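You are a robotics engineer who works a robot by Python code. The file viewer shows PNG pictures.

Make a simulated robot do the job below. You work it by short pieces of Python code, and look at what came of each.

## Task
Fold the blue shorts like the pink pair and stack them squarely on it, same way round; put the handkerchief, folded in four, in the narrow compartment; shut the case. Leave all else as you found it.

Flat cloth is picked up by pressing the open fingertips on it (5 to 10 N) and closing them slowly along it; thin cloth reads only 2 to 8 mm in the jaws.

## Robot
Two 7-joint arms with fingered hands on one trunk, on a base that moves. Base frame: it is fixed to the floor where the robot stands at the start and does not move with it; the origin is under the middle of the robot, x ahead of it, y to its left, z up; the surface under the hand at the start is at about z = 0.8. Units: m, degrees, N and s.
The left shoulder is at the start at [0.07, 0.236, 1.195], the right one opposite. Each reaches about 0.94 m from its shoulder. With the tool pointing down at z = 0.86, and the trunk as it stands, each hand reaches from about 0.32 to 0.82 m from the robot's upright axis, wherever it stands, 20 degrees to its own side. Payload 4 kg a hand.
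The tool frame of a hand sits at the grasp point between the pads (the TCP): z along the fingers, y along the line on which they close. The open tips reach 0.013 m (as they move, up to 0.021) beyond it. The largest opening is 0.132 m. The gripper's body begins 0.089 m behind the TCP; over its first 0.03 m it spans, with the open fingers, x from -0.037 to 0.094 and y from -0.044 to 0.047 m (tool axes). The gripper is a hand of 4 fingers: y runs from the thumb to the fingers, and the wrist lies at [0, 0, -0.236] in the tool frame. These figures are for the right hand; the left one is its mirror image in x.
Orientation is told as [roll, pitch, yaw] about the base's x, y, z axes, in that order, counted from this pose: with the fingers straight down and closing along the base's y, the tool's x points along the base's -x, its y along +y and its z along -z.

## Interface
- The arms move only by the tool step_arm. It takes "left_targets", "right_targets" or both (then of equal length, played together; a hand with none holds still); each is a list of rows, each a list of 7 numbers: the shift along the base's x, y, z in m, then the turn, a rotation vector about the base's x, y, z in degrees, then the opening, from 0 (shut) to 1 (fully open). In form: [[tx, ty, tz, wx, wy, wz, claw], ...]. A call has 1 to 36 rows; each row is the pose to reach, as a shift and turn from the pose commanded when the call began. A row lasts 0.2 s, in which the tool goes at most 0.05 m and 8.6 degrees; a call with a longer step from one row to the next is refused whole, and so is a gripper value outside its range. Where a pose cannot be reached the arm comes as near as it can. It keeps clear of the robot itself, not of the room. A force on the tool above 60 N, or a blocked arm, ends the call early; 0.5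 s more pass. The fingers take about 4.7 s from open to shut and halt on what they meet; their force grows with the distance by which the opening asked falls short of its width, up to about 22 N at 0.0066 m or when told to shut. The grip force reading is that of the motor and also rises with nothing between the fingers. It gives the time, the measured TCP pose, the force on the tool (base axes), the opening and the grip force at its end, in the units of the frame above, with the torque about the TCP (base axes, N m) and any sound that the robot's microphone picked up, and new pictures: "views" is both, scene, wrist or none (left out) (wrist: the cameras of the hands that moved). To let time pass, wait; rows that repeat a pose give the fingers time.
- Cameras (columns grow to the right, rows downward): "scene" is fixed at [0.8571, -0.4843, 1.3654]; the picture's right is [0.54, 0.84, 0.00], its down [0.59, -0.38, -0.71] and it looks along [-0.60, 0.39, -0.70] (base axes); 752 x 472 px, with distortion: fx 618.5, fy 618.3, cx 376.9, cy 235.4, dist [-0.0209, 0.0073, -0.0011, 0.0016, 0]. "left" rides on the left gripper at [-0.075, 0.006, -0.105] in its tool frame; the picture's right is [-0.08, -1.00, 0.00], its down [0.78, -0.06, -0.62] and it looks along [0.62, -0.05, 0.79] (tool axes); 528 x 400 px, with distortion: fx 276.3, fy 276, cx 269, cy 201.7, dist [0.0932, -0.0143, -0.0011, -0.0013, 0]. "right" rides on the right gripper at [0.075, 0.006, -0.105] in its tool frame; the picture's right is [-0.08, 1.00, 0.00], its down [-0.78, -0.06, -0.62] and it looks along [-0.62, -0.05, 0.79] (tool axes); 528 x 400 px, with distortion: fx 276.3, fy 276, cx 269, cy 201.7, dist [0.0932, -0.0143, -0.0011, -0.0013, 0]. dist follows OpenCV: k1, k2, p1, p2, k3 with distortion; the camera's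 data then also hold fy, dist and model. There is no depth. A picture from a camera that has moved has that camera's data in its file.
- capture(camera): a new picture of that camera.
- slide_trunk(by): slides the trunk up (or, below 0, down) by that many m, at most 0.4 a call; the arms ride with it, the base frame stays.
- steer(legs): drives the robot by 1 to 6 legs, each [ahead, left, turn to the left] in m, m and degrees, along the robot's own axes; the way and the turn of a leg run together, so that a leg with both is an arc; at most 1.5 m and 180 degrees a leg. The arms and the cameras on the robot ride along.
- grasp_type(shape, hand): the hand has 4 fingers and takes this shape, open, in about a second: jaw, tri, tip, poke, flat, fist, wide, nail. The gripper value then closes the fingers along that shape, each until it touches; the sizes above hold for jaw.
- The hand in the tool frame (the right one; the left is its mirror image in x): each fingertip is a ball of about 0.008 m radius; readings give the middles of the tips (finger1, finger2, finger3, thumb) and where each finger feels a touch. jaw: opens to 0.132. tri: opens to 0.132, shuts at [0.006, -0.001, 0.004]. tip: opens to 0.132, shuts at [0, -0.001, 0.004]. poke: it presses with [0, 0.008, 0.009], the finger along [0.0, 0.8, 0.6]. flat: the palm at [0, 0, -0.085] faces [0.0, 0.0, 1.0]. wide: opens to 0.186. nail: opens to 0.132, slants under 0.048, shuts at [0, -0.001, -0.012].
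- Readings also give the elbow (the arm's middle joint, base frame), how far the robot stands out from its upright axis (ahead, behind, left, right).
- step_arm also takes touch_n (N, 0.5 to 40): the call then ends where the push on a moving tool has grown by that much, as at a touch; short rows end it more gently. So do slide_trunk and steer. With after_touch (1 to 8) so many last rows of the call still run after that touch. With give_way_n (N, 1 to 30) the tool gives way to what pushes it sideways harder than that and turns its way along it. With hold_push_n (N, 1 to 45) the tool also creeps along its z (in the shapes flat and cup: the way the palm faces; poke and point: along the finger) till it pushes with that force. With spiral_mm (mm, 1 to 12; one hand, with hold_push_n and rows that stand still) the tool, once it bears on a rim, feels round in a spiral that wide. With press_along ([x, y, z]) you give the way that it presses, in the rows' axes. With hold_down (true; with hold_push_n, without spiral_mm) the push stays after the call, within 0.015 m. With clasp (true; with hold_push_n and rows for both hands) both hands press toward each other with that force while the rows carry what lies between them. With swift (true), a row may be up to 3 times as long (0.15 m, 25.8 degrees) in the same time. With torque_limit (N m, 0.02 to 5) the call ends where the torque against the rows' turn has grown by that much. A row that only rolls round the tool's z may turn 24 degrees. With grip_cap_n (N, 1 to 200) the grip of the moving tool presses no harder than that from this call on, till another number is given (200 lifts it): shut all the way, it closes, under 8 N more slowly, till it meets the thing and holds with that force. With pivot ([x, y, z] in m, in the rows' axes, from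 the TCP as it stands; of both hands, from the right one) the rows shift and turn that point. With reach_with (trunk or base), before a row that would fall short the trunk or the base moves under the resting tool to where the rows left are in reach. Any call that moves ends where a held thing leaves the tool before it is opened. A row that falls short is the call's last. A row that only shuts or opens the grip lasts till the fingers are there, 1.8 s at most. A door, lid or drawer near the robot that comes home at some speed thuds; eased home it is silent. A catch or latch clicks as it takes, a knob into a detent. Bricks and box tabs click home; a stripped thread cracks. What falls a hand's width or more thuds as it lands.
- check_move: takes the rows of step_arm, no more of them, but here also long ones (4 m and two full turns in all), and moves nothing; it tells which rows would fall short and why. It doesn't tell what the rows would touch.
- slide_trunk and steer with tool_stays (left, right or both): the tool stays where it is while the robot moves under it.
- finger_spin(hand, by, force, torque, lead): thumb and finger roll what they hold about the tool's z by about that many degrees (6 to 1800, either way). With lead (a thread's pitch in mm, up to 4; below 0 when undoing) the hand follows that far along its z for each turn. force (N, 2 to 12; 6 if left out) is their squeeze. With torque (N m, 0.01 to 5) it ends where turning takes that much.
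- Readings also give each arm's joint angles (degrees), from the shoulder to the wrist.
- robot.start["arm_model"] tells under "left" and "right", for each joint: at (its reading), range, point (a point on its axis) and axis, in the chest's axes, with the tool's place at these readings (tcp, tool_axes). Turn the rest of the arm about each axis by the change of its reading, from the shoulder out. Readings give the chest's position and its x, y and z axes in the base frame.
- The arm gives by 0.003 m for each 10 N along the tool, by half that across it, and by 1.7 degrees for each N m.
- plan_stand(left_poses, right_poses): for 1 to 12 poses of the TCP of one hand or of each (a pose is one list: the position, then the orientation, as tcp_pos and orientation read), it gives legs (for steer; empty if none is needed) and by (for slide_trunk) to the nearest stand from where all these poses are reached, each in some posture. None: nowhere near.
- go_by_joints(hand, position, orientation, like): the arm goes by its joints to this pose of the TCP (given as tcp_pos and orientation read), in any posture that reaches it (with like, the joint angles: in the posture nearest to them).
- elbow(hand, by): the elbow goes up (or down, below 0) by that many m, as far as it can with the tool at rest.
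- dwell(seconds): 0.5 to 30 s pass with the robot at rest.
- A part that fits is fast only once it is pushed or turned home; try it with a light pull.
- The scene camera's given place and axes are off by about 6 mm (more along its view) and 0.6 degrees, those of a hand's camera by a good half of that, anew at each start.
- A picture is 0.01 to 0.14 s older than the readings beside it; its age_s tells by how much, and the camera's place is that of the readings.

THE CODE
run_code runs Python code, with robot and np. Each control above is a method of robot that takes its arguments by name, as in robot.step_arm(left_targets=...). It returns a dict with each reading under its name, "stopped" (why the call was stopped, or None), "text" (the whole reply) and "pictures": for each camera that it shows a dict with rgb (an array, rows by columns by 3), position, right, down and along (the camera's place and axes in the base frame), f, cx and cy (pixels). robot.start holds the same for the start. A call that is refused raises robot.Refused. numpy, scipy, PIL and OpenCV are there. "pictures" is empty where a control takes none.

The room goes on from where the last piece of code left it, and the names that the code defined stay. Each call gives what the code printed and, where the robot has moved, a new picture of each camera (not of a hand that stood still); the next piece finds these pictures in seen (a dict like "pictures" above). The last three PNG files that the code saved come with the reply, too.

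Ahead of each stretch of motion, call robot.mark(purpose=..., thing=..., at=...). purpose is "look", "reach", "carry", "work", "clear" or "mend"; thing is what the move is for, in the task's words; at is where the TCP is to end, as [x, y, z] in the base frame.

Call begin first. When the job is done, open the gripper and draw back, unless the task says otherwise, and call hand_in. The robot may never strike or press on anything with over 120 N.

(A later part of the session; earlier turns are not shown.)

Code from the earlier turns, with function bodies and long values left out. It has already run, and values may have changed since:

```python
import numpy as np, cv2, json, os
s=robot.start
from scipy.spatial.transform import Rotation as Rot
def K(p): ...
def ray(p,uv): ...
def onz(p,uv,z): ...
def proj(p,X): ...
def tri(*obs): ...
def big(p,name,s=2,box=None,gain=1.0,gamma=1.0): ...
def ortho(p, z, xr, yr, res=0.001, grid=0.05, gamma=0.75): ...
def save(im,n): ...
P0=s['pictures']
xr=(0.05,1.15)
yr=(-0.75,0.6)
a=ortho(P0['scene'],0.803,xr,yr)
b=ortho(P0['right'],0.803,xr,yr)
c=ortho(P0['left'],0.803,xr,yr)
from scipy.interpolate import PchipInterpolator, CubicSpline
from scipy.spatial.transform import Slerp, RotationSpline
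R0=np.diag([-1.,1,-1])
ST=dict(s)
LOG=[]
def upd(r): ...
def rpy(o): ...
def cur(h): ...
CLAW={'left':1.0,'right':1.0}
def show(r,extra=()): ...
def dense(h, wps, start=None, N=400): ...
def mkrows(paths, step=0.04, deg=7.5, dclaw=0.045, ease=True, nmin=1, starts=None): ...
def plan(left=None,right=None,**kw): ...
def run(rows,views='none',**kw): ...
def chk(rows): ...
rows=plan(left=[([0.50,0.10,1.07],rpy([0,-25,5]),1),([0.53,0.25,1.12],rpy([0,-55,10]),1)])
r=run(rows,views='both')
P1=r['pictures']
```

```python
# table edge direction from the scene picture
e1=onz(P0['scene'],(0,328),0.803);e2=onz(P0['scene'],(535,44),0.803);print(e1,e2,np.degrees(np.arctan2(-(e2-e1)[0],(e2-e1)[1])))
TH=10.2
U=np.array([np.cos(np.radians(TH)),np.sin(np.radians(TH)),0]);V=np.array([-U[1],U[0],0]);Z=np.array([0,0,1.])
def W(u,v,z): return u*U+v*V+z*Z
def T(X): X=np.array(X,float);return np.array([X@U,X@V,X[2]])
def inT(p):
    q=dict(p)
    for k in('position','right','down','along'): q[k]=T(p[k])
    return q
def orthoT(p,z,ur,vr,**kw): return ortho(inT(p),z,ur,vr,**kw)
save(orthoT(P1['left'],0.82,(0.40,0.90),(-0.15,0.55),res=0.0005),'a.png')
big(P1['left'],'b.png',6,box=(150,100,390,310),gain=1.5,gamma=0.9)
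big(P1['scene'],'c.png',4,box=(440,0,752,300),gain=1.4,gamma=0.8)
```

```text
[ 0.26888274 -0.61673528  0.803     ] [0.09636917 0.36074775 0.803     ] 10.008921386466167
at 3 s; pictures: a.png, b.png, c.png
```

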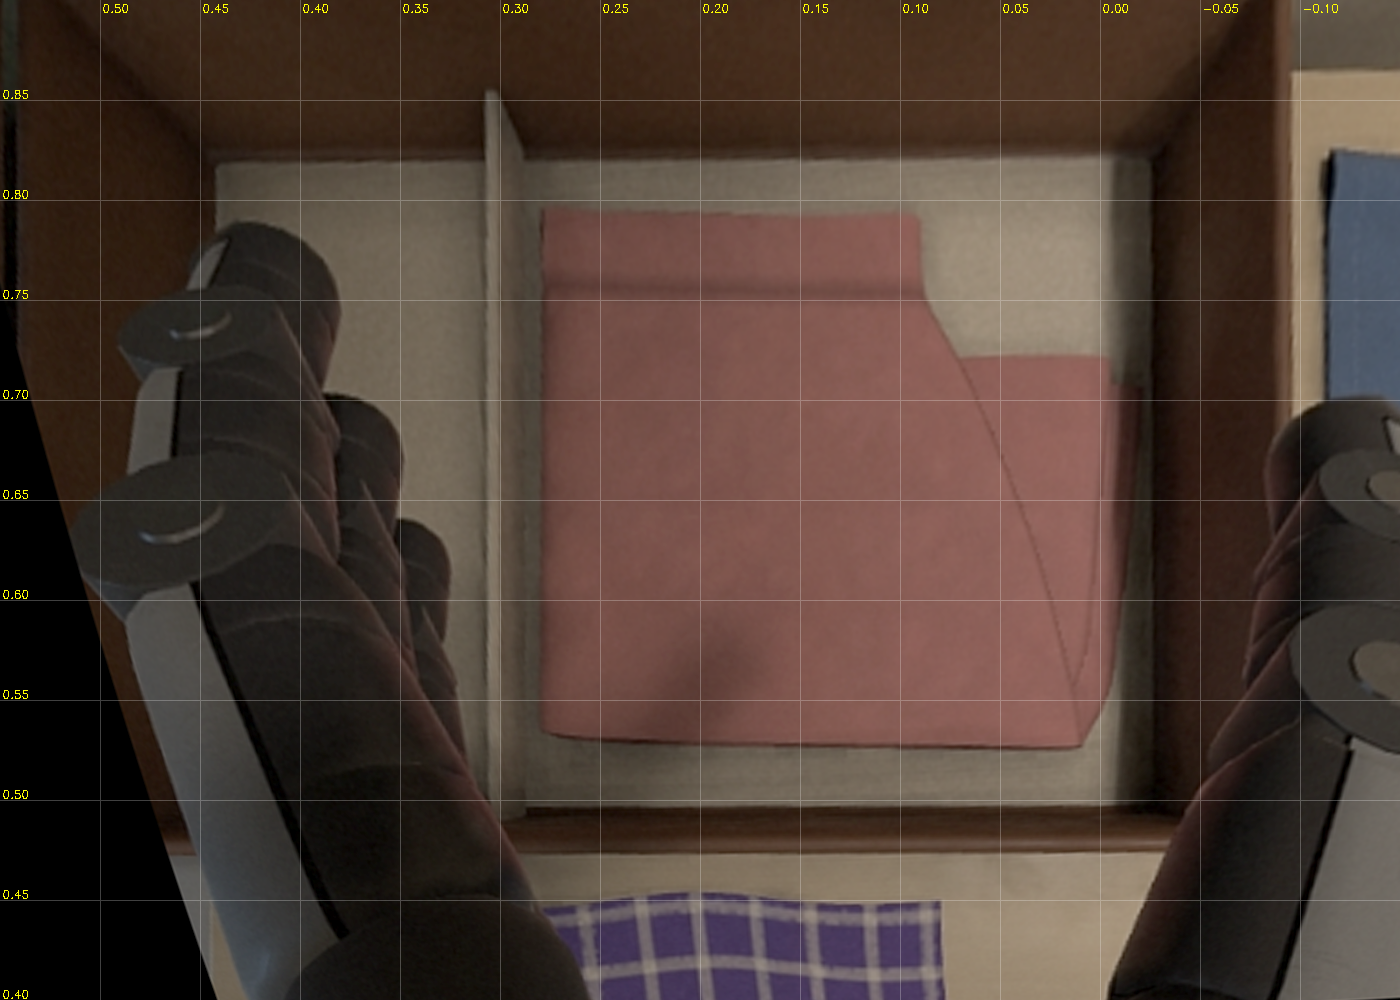

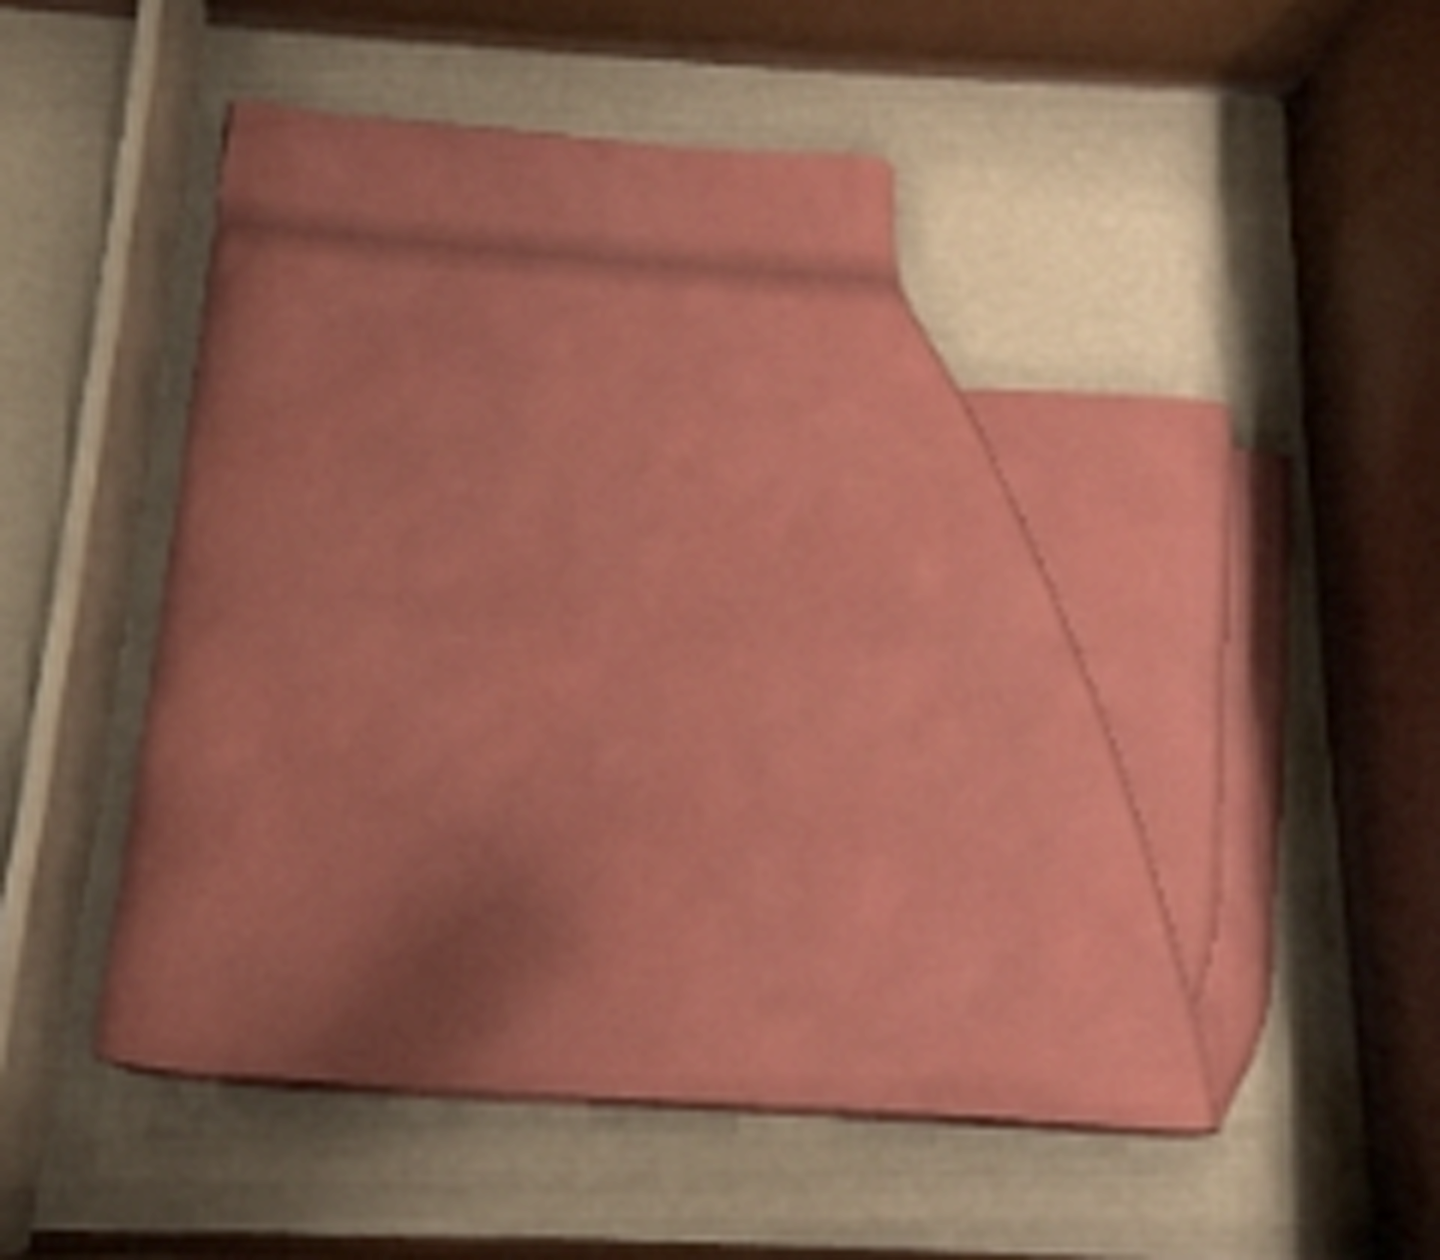

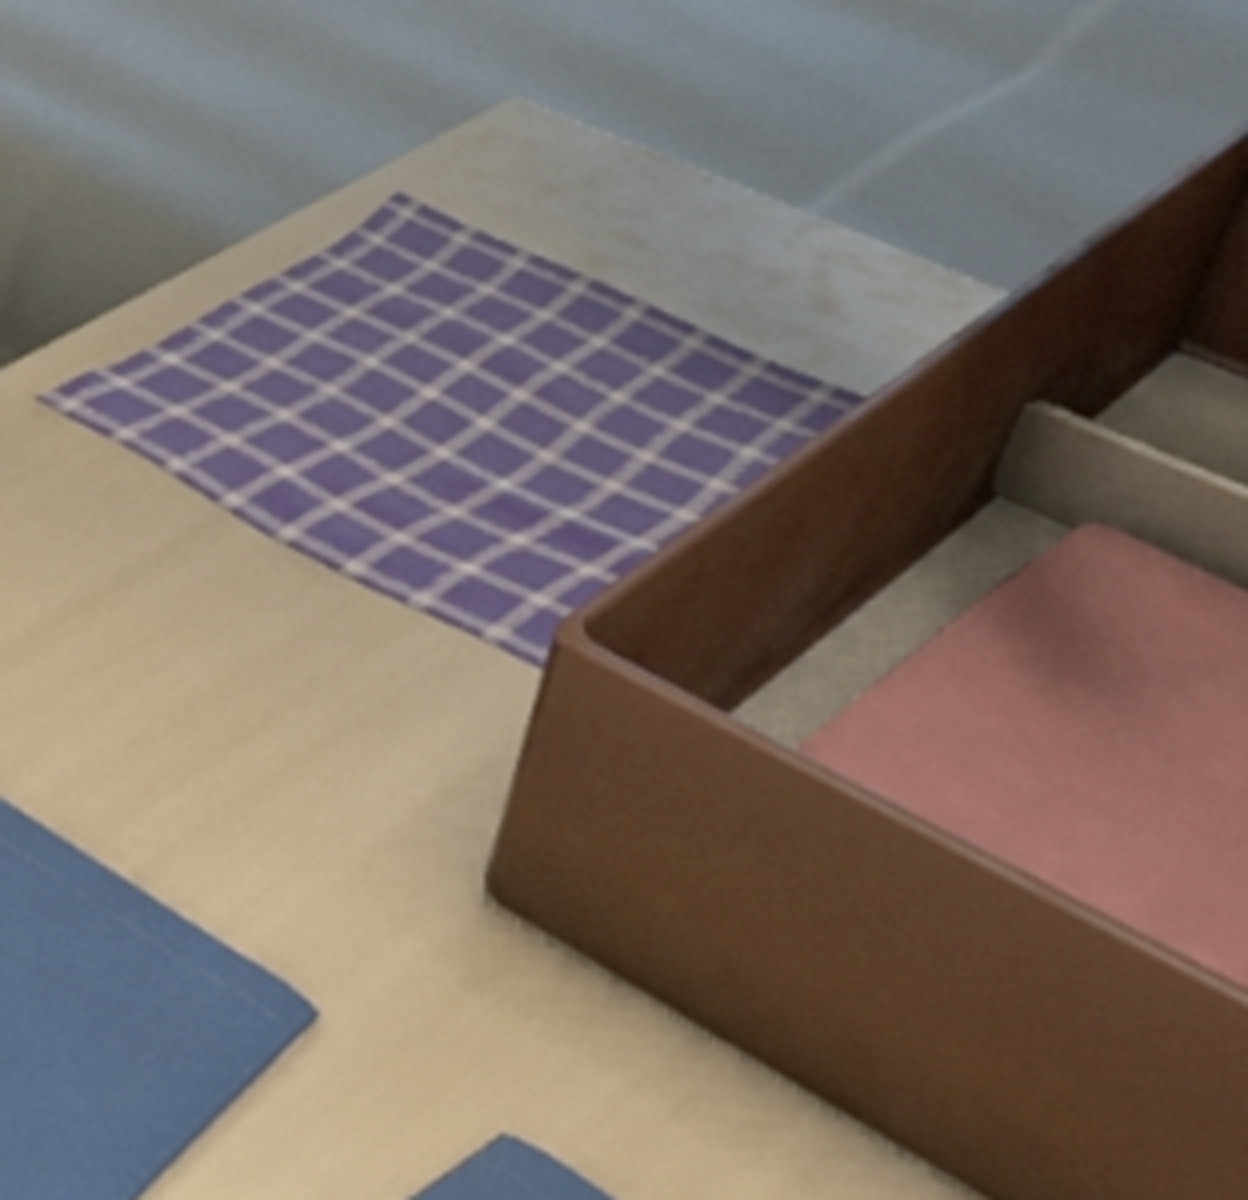

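```python
TH=10.0
U=np.array([np.cos(np.radians(TH)),np.sin(np.radians(TH)),0]);V=np.array([-U[1],U[0],0])
def trT(*o):
    X,e=tri(*o);return T(X).round(4),e
S=P1['scene'];L=P1['left']
print('rim near right',trT((S,(440+572/4,628/4)),(P0['left'],(455/2.5,345/2.5))))
print('bottom near right',trT((S,(440+487/4,886/4)),(P0['left'],(535/2.5,208/2.5))))
print('divider floor',trT((S,(440+996/4,495/4)),(L,(388/2.5,764/2.5))))
print('divider top',trT((S,(440+1036/4,402/4)),(L,(358/2.5,772/2.5))))
print('pink corner',trT((S,(440+1088/4,523/4)),(L,(418/2.5,690/2.5))))
print('hank far right', T(onz(L,(765/2.5,866/2.5),0.803)))
print('hank near right',T(onz(S,(440+38/4,400/4),0.803)),'near left',T(onz(S,(440+398/4,192/4),0.803)))
print('table corner',T(onz(S,(440+518/4,97/4),0.802)))
for z in(0.90,0.91,0.92):
    print(z,'rim far right',T(onz(L,(990/2.5,177/2.5),z)).round(3),'far left',T(onz(L,(95/2.5,100/2.5),z)).round(3),'near',T(onz(L,(700/2.5,812/2.5),z)).round(3))
ur=(0.1,0.95);vr=(-0.75,0.5)
a=orthoT(S,0.805,ur,vr,grid=0);b=orthoT(P0['right'],0.805,ur,vr,grid=0);c=orthoT(L,0.805,ur,vr,grid=0)
save(orthoT(S,0.805,ur,vr),'a.png');save(orthoT(P0['right'],0.805,ur,vr),'b.png');save(orthoT(L,0.805,ur,vr),'c.png')
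```

```text
rim near right (array([ 0.4878, -0.0377,  0.9121]), [np.float64(0.2), np.float64(0.6)])
bottom near right (array([ 0.4873, -0.0411,  0.8065]), [np.float64(0.8), np.float64(1.3)])
divider floor (array([0.4928, 0.2905, 0.8112]), [np.float64(0.9), np.float64(0.9)])
divider top (array([0.4923, 0.2916, 0.853 ]), [np.float64(0.5), np.float64(0.5)])
pink corner (array([0.5321, 0.2771, 0.8245]), [np.float64(1.0), np.float64(0.9)])
hank far right [0.44637322 0.0771302  0.803     ]
hank near right [0.18090085 0.07294414 0.803     ] near left [0.17297782 0.33193359 0.803     ]
table corner [0.1524585  0.45903586 0.802     ]
0.9 rim far right [ 0.844 -0.04   0.9  ] far left [0.838 0.465 0.9  ] near [0.483 0.125 0.9  ]
0.91 rim far right [ 0.835 -0.034  0.91 ] far left [0.829 0.456 0.91 ] near [0.484 0.126 0.91 ]
0.92 rim far right [ 0.825 -0.028  0.92 ] far left [0.82  0.447 0.92 ] near [0.486 0.127 0.92 ]
at 3 s; pictures: a.png, b.png, c.png
```

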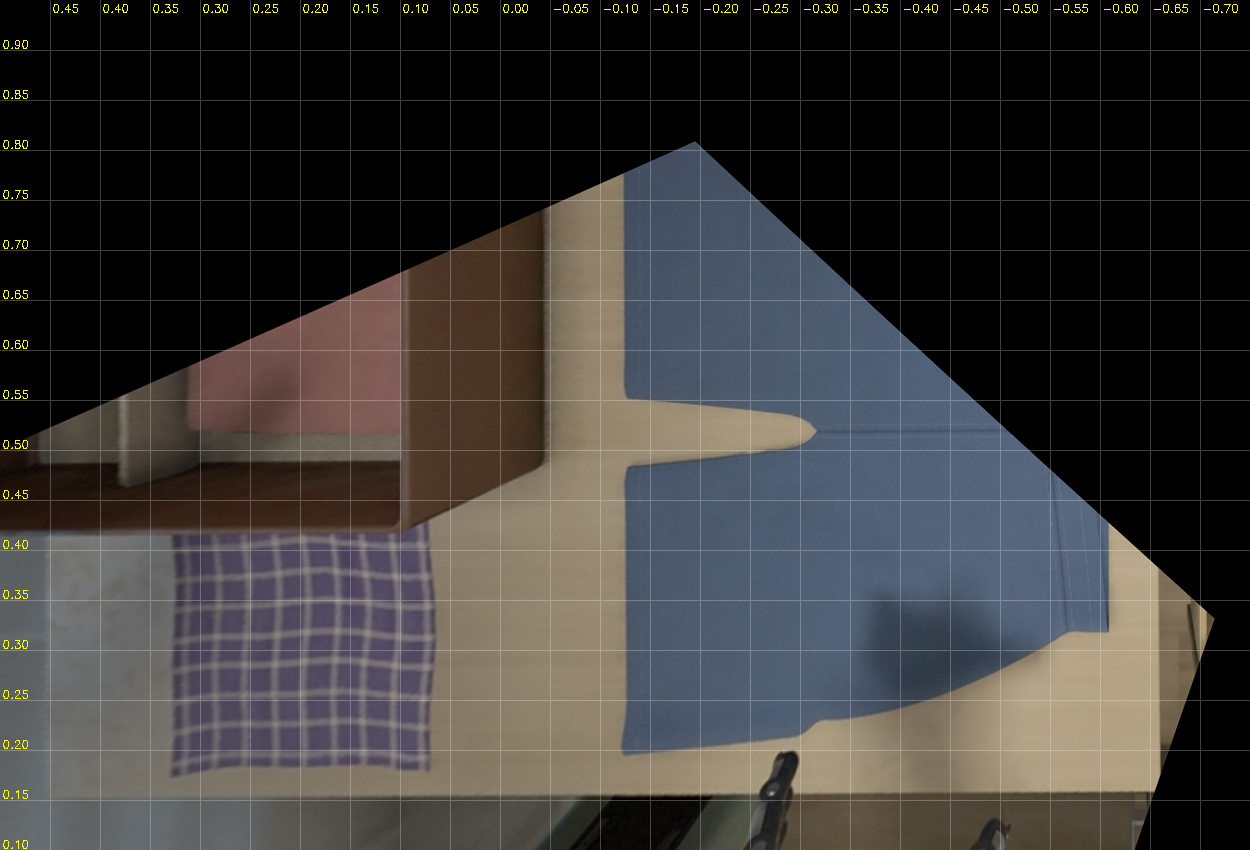

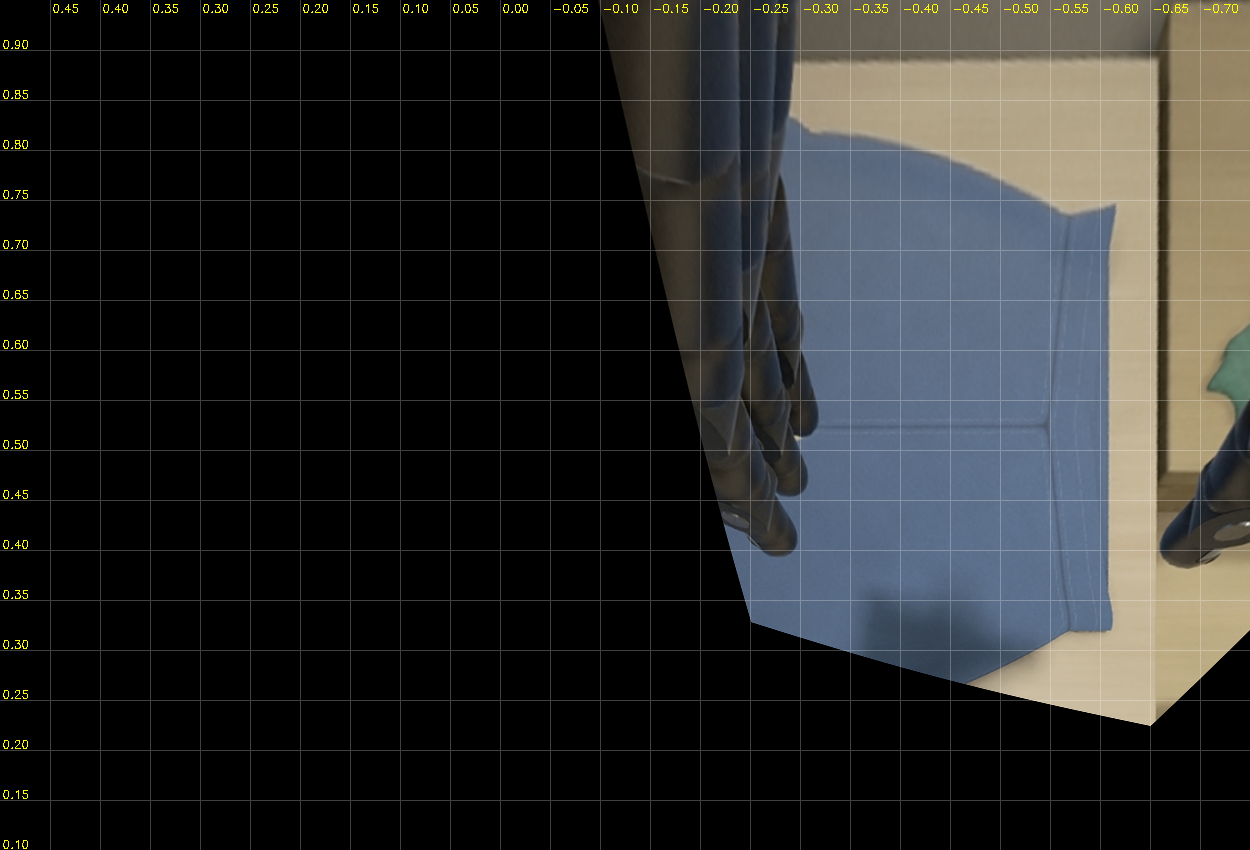

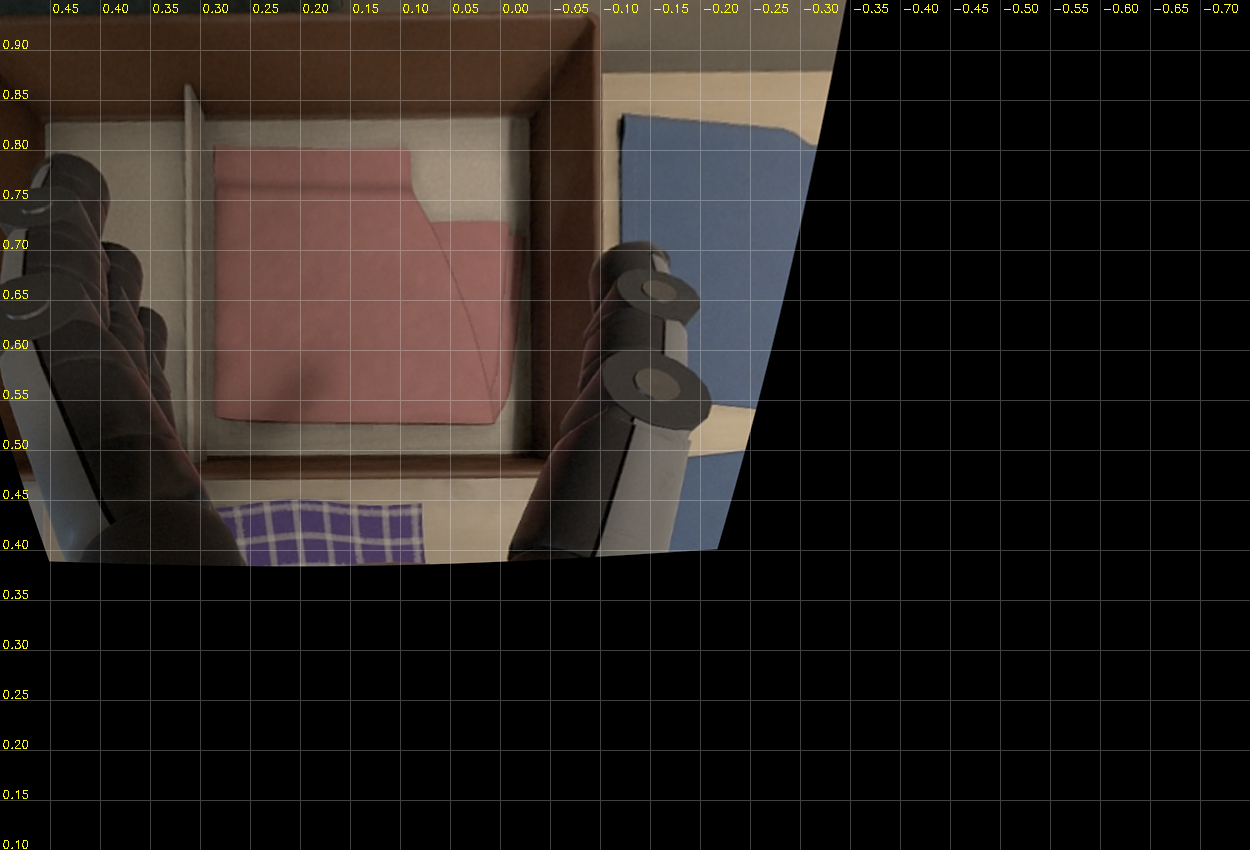

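```python
save(orthoT(S,0.0,(-1.6,0.4),(-1.4,1.4),res=0.002,grid=0.2),'a.png')
save(orthoT(P0['left'],0.0,(-1.6,0.4),(-1.4,1.4),res=0.002,grid=0.2),'b.png')
big(P0['left'],'c.png',4,box=(120,270,528,400),gain=1.5,gamma=0.8)
print(ST['stands out'])
AM=s['arm_model']
def fk(h,q,links=False):
    m=AM[h];R=np.eye(3);t=np.zeros(3);pts=[];axs=[]
    for i in range(7):
        a=R@np.array(m['axis'][i]);a/=np.linalg.norm(a);p=R@np.array(m['point'][i])+t
        pts.append(p);axs.append(a)
        Ri=Rot.from_rotvec(a*np.radians(q[i]-m['at'][i])).as_matrix()
        R=Ri@R;t=Ri@(t-p)+p
    tcp=R@np.array(m['tcp'])+t;Rt=R@np.array(m['tool_axes']).T
    return (tcp,Rt,np.array(pts),np.array(axs)) if links else (tcp,Rt)
print(fk('left',ST['left_joint angles'])[0]+np.array(ST['chest position']),ST['left_tcp_pos'])
for h in('left','right'):
    _,_,p,a=fk(h,np.zeros(7),True);print(h,p.round(3),a.round(2),fk(h,np.zeros(7)))
```

```text
[0.56, 0.29, 0.54, 0.6]
[0.52725135 0.25237614 1.12355369] [0.5304, 0.2505, 1.1205]
left [[ 0.066  0.164  0.   ]
 [ 0.066  0.237  0.   ]
 [ 0.067  0.237 -0.104]
 [ 0.099  0.237 -0.347]
 [ 0.068  0.236 -0.627]
 [ 0.069  0.236 -0.706]
 [ 0.069  0.236 -0.761]] [[ 0. -1.  0.]
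 [ 1. -0.  0.]
 [-0.  0.  1.]
 [-0. -1.  0.]
 [ 1.  0.  0.]
 [-0. -1.  0.]
 [-0.  0.  1.]] (array([ 0.06925102,  0.2359618 , -0.94224595]), array([[-5.13019580e-05,  1.00004353e+00,  2.93655286e-03],
       [ 1.00003661e+00,  7.94191745e-05, -1.49016293e-03],
       [-1.43576887e-03,  2.86807386e-03, -1.00002039e+00]]))
right [[ 0.066 -0.16   0.001]
 [ 0.066 -0.234  0.001]
 [ 0.067 -0.234 -0.104]
 [ 0.099 -0.234 -0.347]
 [ 0.068 -0.235 -0.627]
 [ 0.068 -0.235 -0.705]
 [ 0.069 -0.235 -0.76 ]] [[ 0. -1.  0.]
 [-1.  0. -0.]
 [ 0. -0. -1.]
 [-0. -1.  0.]
 [-1.  0. -0.]
 [-0. -1.  0.]
 [ 0. -0. -1.]] (array([ 0.06910262, -0.23524791, -0.94165073]), array([[ 1.40509964e-04,  1.00004087e+00,  3.03741985e-03],
       [ 9.99960434e-01, -1.41217637e-04, -1.56970402e-03],
       [-1.53986061e-03,  3.00264583e-03, -9.99989945e-01]]))
at 3 s; pictures: a.png, b.png, c.png
```

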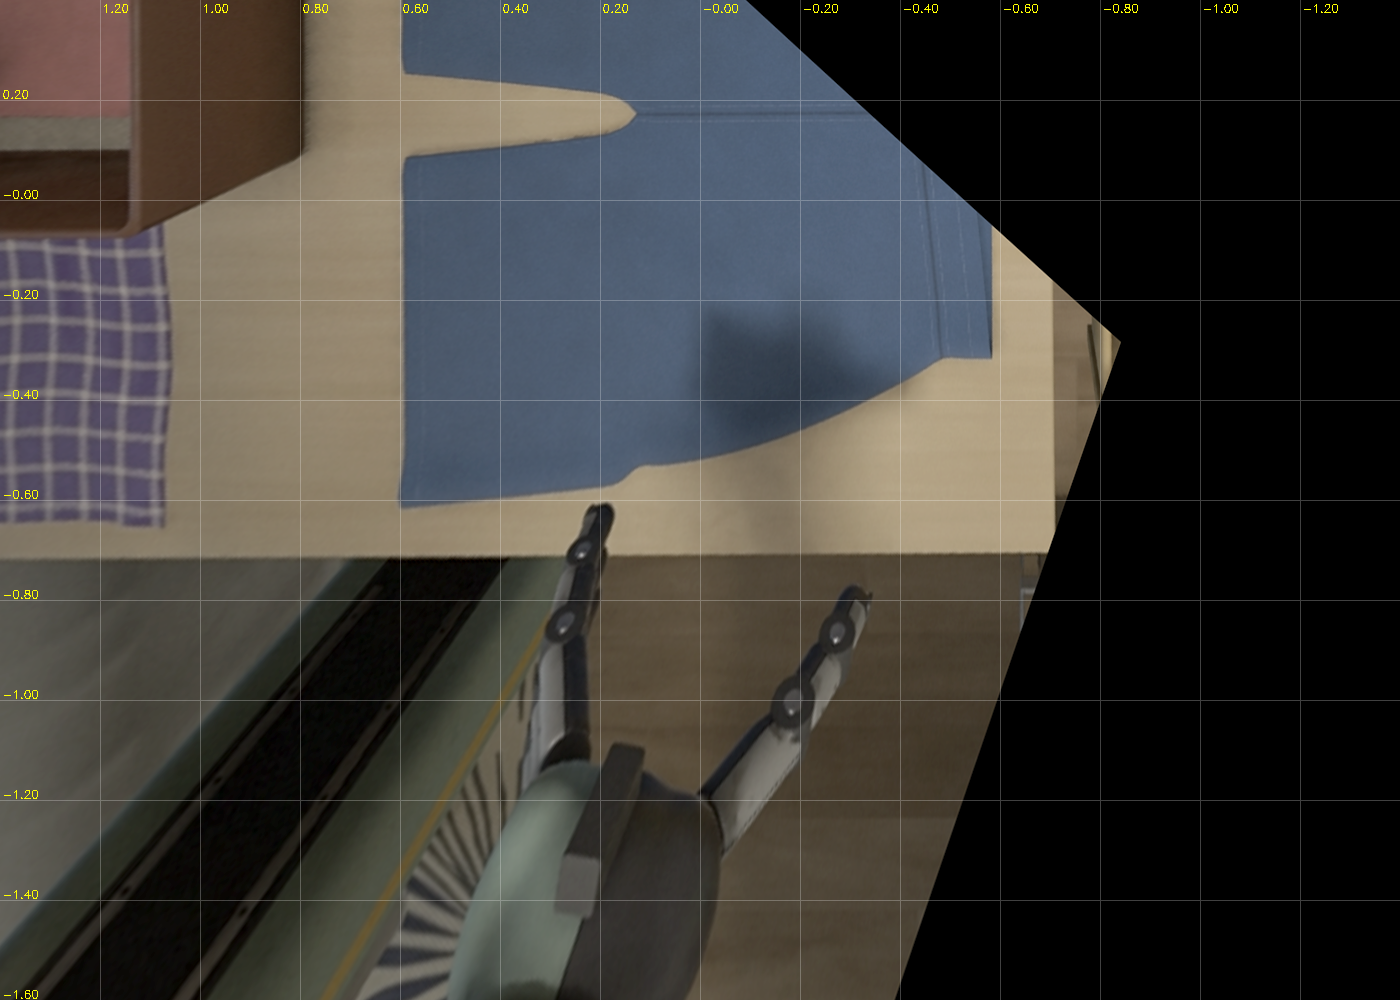

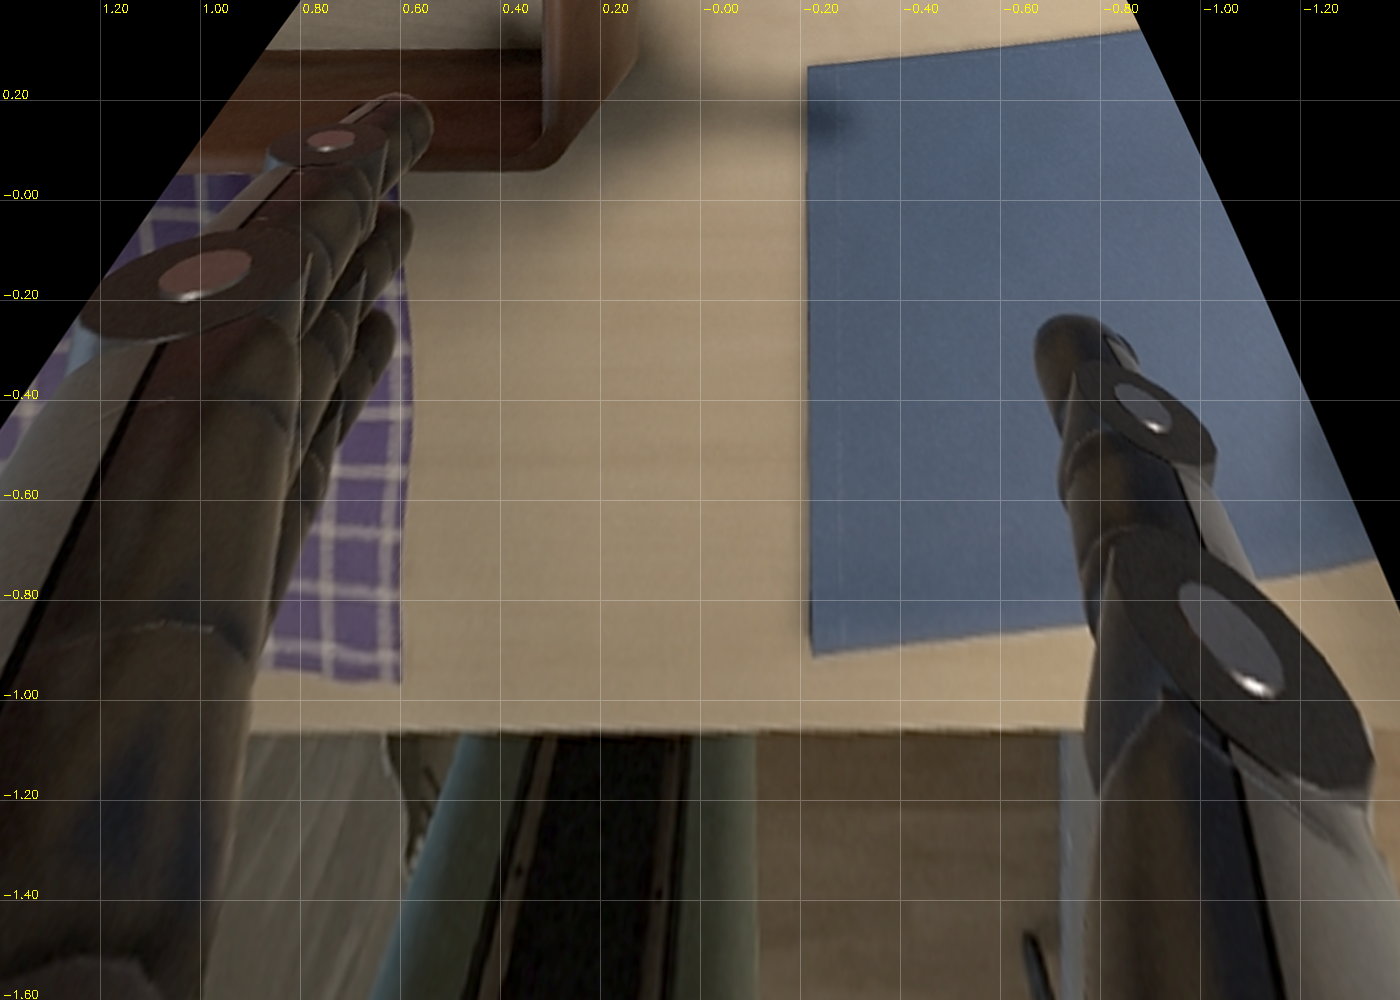

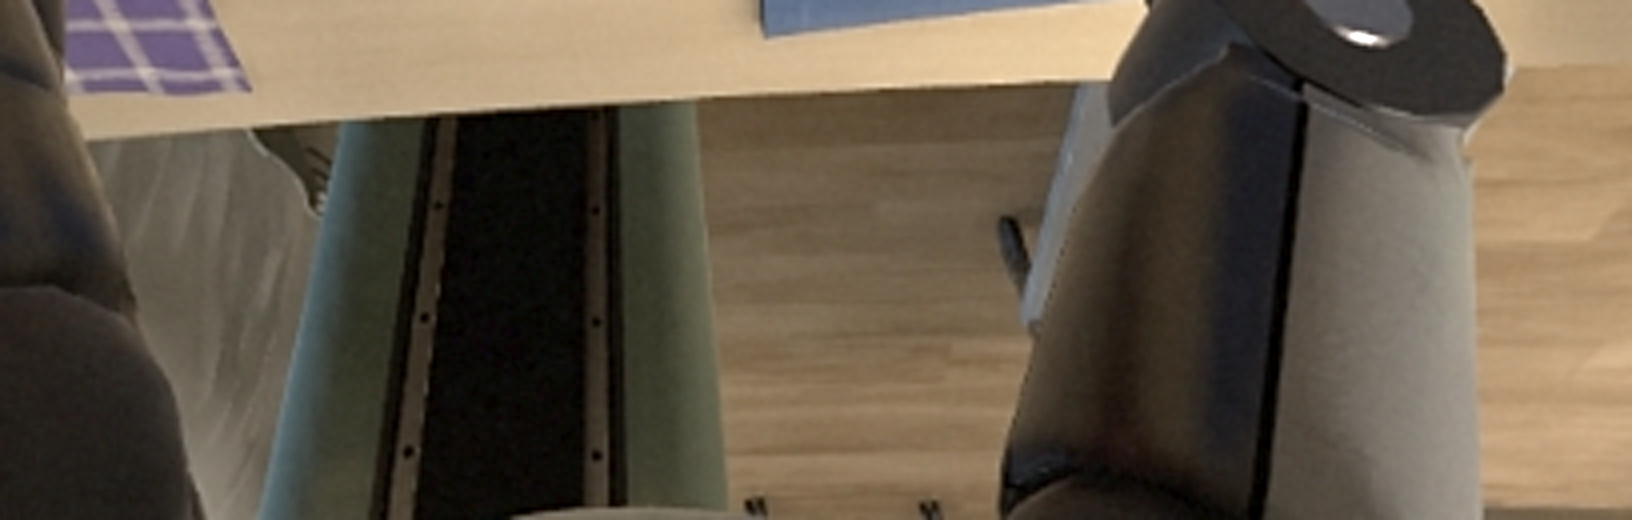

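```python
def xy_int(o1,d1,o2,d2):
    t=np.linalg.solve(np.array([d1[:2],-d2[:2]]).T,(o2-o1)[:2]);return o1+t[0]*d1
Lq=P0['left'];Sq=P0['scene']
# rails: -y rail and +y rail
for a,b in[((604/2,150/2),(120+598/4,270+250/4)),((697/2,150/2),(120+433/4,270+250/4))]:
    print(xy_int(Sq['position'],ray(Sq,a),Lq['position'],ray(Lq,b)))
from scipy.optimize import least_squares
RNG=np.array(AM['left']['range'])
def toChest(pT,RT,base,cz):
    # pT in table axes; RT tool matrix in table axes; base=(u,v,heading in table axes)
    Rb=Rot.from_euler('z',base[2],degrees=True).as_matrix()
    return Rb.T@(np.array(pT)-np.array([base[0],base[1],cz]))-np.array([0.003,-0.001,0]),Rb.T@RT
def ik(h,p,Rt,q0,w=0.0004,margin=4):
    q0=np.clip(np.array(q0,float),RNG[:,0]+margin+.1,RNG[:,1]-margin-.1)
    def f(q):
        t,R=fk(h,q);return np.r_[(t-p)*100,Rot.from_matrix(R@Rt.T).as_rotvec()*20,(q-q0)*w]
    r=least_squares(f,q0,bounds=(RNG[:,0]+margin,RNG[:,1]-margin),max_nfev=60)
    return r.x,np.linalg.norm(r.fun[:3])/100,np.degrees(np.linalg.norm(r.fun[3:6])/20)
def RT(yaw=0,tilt=0,side=0):
    # orientation change in table axes: yaw about z first, then forward tilt (fingers to +u), then side tilt (fingers to +v)
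    return Rot.from_euler('x',side,degrees=True)*Rot.from_euler('y',-tilt,degrees=True)*Rot.from_euler('z',yaw,degrees=True)
def toW(R): return Rot.from_euler('z',TH,degrees=True)*R
def test(h,seq,base,cz,q0):
    q=q0
    for p,R in seq:
        pc,Rc=toChest(p,R.as_matrix()@R0,base,cz)
        q,e,a=ik(h,pc,Rc,q)
        el=fk(h,q,True)[2][3]
        print(h,np.round(p,2),'err %.3f %.1f'%(e,a),q.round(0),'elbow',(el+[0,0,cz]).round(2))
    return q
qL=s['left_joint angles'];qR=s['right_joint angles']
for base,cz in[((0.0,-0.25,0),1.195),((0.08,-0.25,0),1.195),((0.08,-0.25,0),1.28)]:
    print(base,cz)
    test('left',[((0.82,-0.15,0.815),RT(0,0)),((0.82,-0.15,0.815),RT(0,15)),((0.52,-0.15,1.1),RT(0,30))],base,cz,qL)
    test('right',[((0.71,-0.58,0.815),RT(0,0)),((0.71,-0.58,0.815),RT(0,15)),((0.52,-0.58,1.0),RT(0,30))],base,cz,qR)
```

```text
[-0.07275182 -0.05196511  0.78309119]
[-0.06449716  0.04152097  0.75802229]
(0.0, -0.25, 0) 1.195
left [ 0.82 -0.15  0.82] err 0.036 14.3 [  87.   -8. -143.   17.  -47.   42. -129.] elbow [0.41 0.17 1.15]
left [ 0.82 -0.15  0.82] err 0.014 5.1 [  86.  -10. -143.   16.  -45.   35. -128.] elbow [0.4  0.16 1.15]
left [ 0.52 -0.15  1.1 ] err 0.000 0.0 [ 140.   27. -112.  123.  -69.    8.  -85.] elbow [0.28 0.37 1.44]
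right [ 0.71 -0.58  0.82] err 0.065 17.0 [-62. 143.  27.  85. -30.  18.  52.] elbow [ 0.33 -0.43  1.31]
right [ 0.71 -0.58  0.82] err 0.048 9.5 [-62. 143.  25.  89. -24.   8.  53.] elbow [ 0.33 -0.43  1.31]
right [ 0.52 -0.58  1.  ] err 0.000 0.0 [-20. 130.  16. 131. -43.  -4.  62.] elbow [ 0.17 -0.49  1.4 ]
(0.08, -0.25, 0) 1.195
left [ 0.82 -0.15  0.82] err 0.010 4.3 [  89.   -9. -143.   21.  -58.   46. -133.] elbow [0.41 0.16 1.17]
left [ 0.82 -0.15  0.82] err 0.000 0.0 [  97.    2. -134.   51.  -49.   19. -120.] elbow [0.41 0.22 1.22]
left [ 0.52 -0.15  1.1 ] err 0.000 0.0 [ 146.   28. -107.  137.  -70.   12.  -72.] elbow [0.25 0.37 1.46]
right [ 0.71 -0.58  0.82] err 0.030 9.1 [-62. 143.  28.  90. -37.  19.  53.] elbow [ 0.33 -0.43  1.31]
right [ 0.71 -0.58  0.82] err 0.011 2.6 [-62. 143.  26.  95. -31.   6.  55.] elbow [ 0.33 -0.43  1.31]
right [ 0.52 -0.58  1.  ] err 0.011 3.3 [-47. 101.  64. 140. -80.  -5.  60.] elbow [ 0.14 -0.57  1.25]
(0.08, -0.25, 0) 1.28
left [ 0.82 -0.15  0.82] err 0.016 6.3 [  80.   -9. -143.   18.  -50.   40. -130.] elbow [0.4  0.16 1.2 ]
left [ 0.82 -0.15  0.82] err 0.000 0.0 [  86.   -2. -136.   39.  -44.   19. -123.] elbow [0.41 0.2  1.23]
left [ 0.52 -0.15  1.1 ] err 0.002 0.7 [ 125.   26. -102.  140.  -80.   -4.  -67.] elbow [0.34 0.36 1.46]
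right [ 0.71 -0.58  0.82] err 0.075 13.8 [-62. 143.  17.  96. -21.  11.  56.] elbow [ 0.33 -0.44  1.39]
right [ 0.71 -0.58  0.82] err 0.064 7.4 [-62. 143.  14. 100. -15.  -0.  56.] elbow [ 0.33 -0.44  1.39]
right [ 0.52 -0.58  1.  ] err 0.008 2.1 [-62.  99.  60. 140. -69. -22.  54.] elbow [ 0.14 -0.57  1.31]
at 3 s; pictures: none, as the robot has not moved
```

```python
def pose(u,v,z,R): return list(np.round(W(u,v,z),4))+list(np.round(toW(R).as_euler('xyz',degrees=True),2))
def ps(**k):
    r=robot.plan_stand(**k);print({a:b for a,b in r.items() if a not in('pictures',)})
ps(left_poses=[pose(0.828,-0.165,0.815,RT())],right_poses=[pose(0.712,-0.57,0.815,RT())])
ps(left_poses=[pose(0.828,-0.165,0.815,RT()),pose(0.64,-0.165,1.08,RT(0,15))],right_poses=[pose(0.712,-0.57,0.815,RT()),pose(0.64,-0.57,0.95,RT(0,10))])
ps(left_poses=[pose(0.21,-0.165,0.83,RT(0,45))],right_poses=[pose(0.325,-0.57,0.83,RT(0,25))])
```

```text
{'stopped': None, 'text': 'legs: [[0.225, -0.225, 0.0], [0.0, 0.0, 15.0]]\nby: -0.1', 'legs': [[0.225, -0.225, 0.0], [0.0, 0.0, 15.0]], 'by': -0.1}
{'stopped': None, 'text': 'legs: [[0.225, -0.225, 0.0], [0.0, 0.0, 15.0]]\nby: -0.1', 'legs': [[0.225, -0.225, 0.0], [0.0, 0.0, 15.0]], 'by': -0.1}
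{'stopped': None, 'text': 'legs: [[-0.075, 0.0, 0.0]]\nby: 0.1', 'legs': [[-0.075, 0.0, 0.0]], 'by': 0.1}
at 3 s; pictures: scene
```

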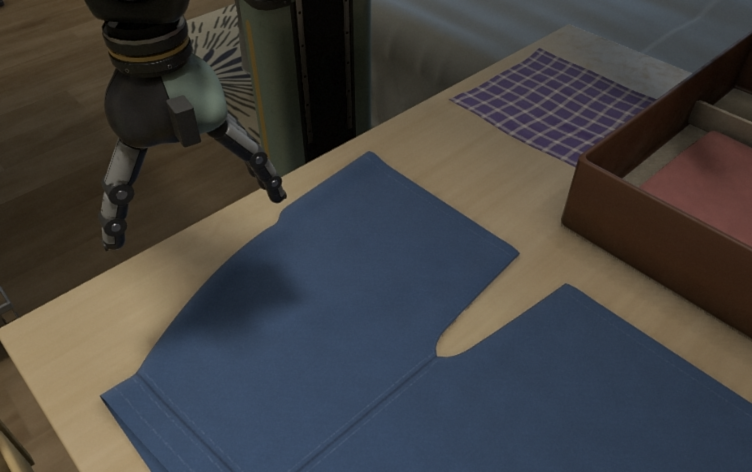

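```python
ps(left_poses=[pose(1.0,-0.165,0.815,RT())])
ps(left_poses=[pose(1.15,-0.165,0.815,RT())])
ps(right_poses=[pose(0.7,-1.2,0.815,RT())])
qRm=[100,20,-110,80,-60,30,90]
for base,cz in[((0.12,-0.22,0),1.195),((0.12,-0.22,-10),1.195),((0.14,-0.22,-5),1.22),((0.14,-0.22,-10),1.25)]:
    print(base,cz)
    test('left',[((0.828,-0.165,0.815),RT(0,0)),((0.64,-0.165,1.07),RT(0,20))],base,cz,qL)
    test('right',[((0.712,-0.57,0.815),RT(0,0)),((0.64,-0.57,0.95),RT(0,10))],base,cz,qRm)
```

```text
{'stopped': None, 'text': 'legs: None\nby: None', 'legs': None, 'by': None}
{'stopped': None, 'text': 'legs: None\nby: None', 'legs': None, 'by': None}
{'stopped': None, 'text': 'legs: [[0.3, -0.9, 0.0]]\nby: 0.0', 'legs': [[0.3, -0.9, 0.0]], 'by': 0.0}
(0.12, -0.22, 0) 1.195
left [ 0.83 -0.16  0.82] err 0.004 1.7 [  90.  -14. -143.   23.  -60.   46. -129.] elbow [0.4  0.14 1.17]
left [ 0.64 -0.16  1.07] err 0.000 0.0 [ 132.   19. -110.  112.  -71.   15.  -88.] elbow [0.32 0.32 1.42]
right [ 0.71 -0.57  0.82] err 0.000 0.0 [ 106.   39. -133.   81.  -59.   17.   41.] elbow [ 0.34 -0.44  1.25]
right [ 0.64 -0.57  0.95] err 0.000 0.0 [ 128.   58. -129.  112.  -71.    8.   50.] elbow [ 0.24 -0.52  1.31]
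(0.12, -0.22, -10) 1.195
left [ 0.83 -0.16  0.82] err 0.000 0.0 [  94.    8. -126.   44.  -67.   28. -129.] elbow [0.41 0.26 1.2 ]
left [ 0.64 -0.16  1.07] err 0.000 0.0 [ 131.   32. -107.  121.  -80.   13.  -84.] elbow [0.31 0.4  1.39]
right [ 0.71 -0.57  0.82] err 0.000 0.0 [ 103.   21. -134.   69.  -56.   25.   41.] elbow [ 0.39 -0.34  1.25]
right [ 0.64 -0.57  0.95] err 0.000 0.0 [ 125.   41. -130.  104.  -62.   14.   50.] elbow [ 0.31 -0.44  1.34]
(0.14, -0.22, -5) 1.22
left [ 0.83 -0.16  0.82] err 0.000 0.0 [  91.    0. -126.   40.  -66.   28. -130.] elbow [0.41 0.21 1.21]
left [ 0.64 -0.16  1.07] err 0.000 0.0 [ 126.   27. -104.  121.  -79.    9.  -82.] elbow [0.33 0.37 1.41]
right [ 0.71 -0.57  0.82] err 0.000 0.0 [ 101.   34. -129.   79.  -59.   15.   41.] elbow [ 0.37 -0.41  1.26]
right [ 0.64 -0.57  0.95] err 0.000 0.0 [ 120.   54. -124.  112.  -69.    5.   51.] elbow [ 0.27 -0.5   1.32]
(0.14, -0.22, -10) 1.25
left [ 0.83 -0.16  0.82] err 0.000 0.0 [  89.   10. -124.   49.  -63.   21. -126.] elbow [0.41 0.27 1.23]
left [ 0.64 -0.16  1.07] err 0.000 0.0 [ 124.   32. -106.  127.  -79.    5.  -77.] elbow [0.33 0.4  1.42]
right [ 0.71 -0.57  0.82] err 0.000 0.0 [  96.   24. -130.   70.  -55.   18.   40.] elbow [ 0.39 -0.35  1.27]
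right [ 0.64 -0.57  0.95] err 0.000 0.0 [ 116.   45. -126.  107.  -62.    5.   50.] elbow [ 0.31 -0.46  1.35]
at 3 s; pictures: scene
```

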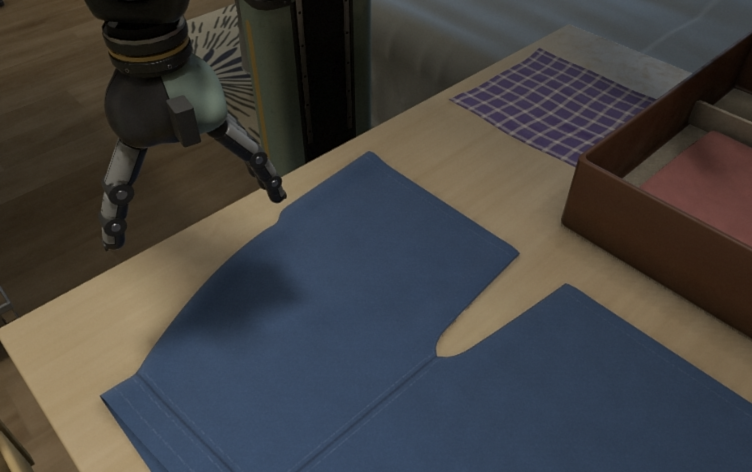

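```python
BASE1=np.array([0.15,-0.22,0]);dW=W(*BASE1);print(dW)
def rel(u,v,z): return W(u,v,z)-dW
rows=plan(right=[(rel(0.64,-0.57,0.99),toW(RT()),0.6),(rel(0.712,-0.57,0.815),None,0.45)],
          left=[(rel(0.70,-0.16,1.08),toW(RT(0,30)),0.8),(rel(0.828,-0.165,0.815),toW(RT()),0.45)])
chk(rows)
```

```text
[ 0.18592376 -0.19061048  0.        ]
right hand would fall short: row 15, 16, 17, 18, 19 (row 15: joint 1, 2 at its end (1 is at the shoulder); short by 0.017 m and 0.0 degrees; another posture of the arm reaches the last pose; with reach_with the robot looks for a place from which the rows are in reach)
left fingertips at the last pose, as now bent (base frame): [[0.666, 0.249, 0.81], [0.644, 0.245, 0.811], [0.621, 0.241, 0.811], [0.67, 0.098, 0.811]]
right fingertips at the last pose, as now bent (base frame): [[0.578, -0.177, 0.811], [0.6, -0.173, 0.811], [0.623, -0.169, 0.811], [0.626, -0.32, 0.812]]
at 3 s; pictures: scene
```

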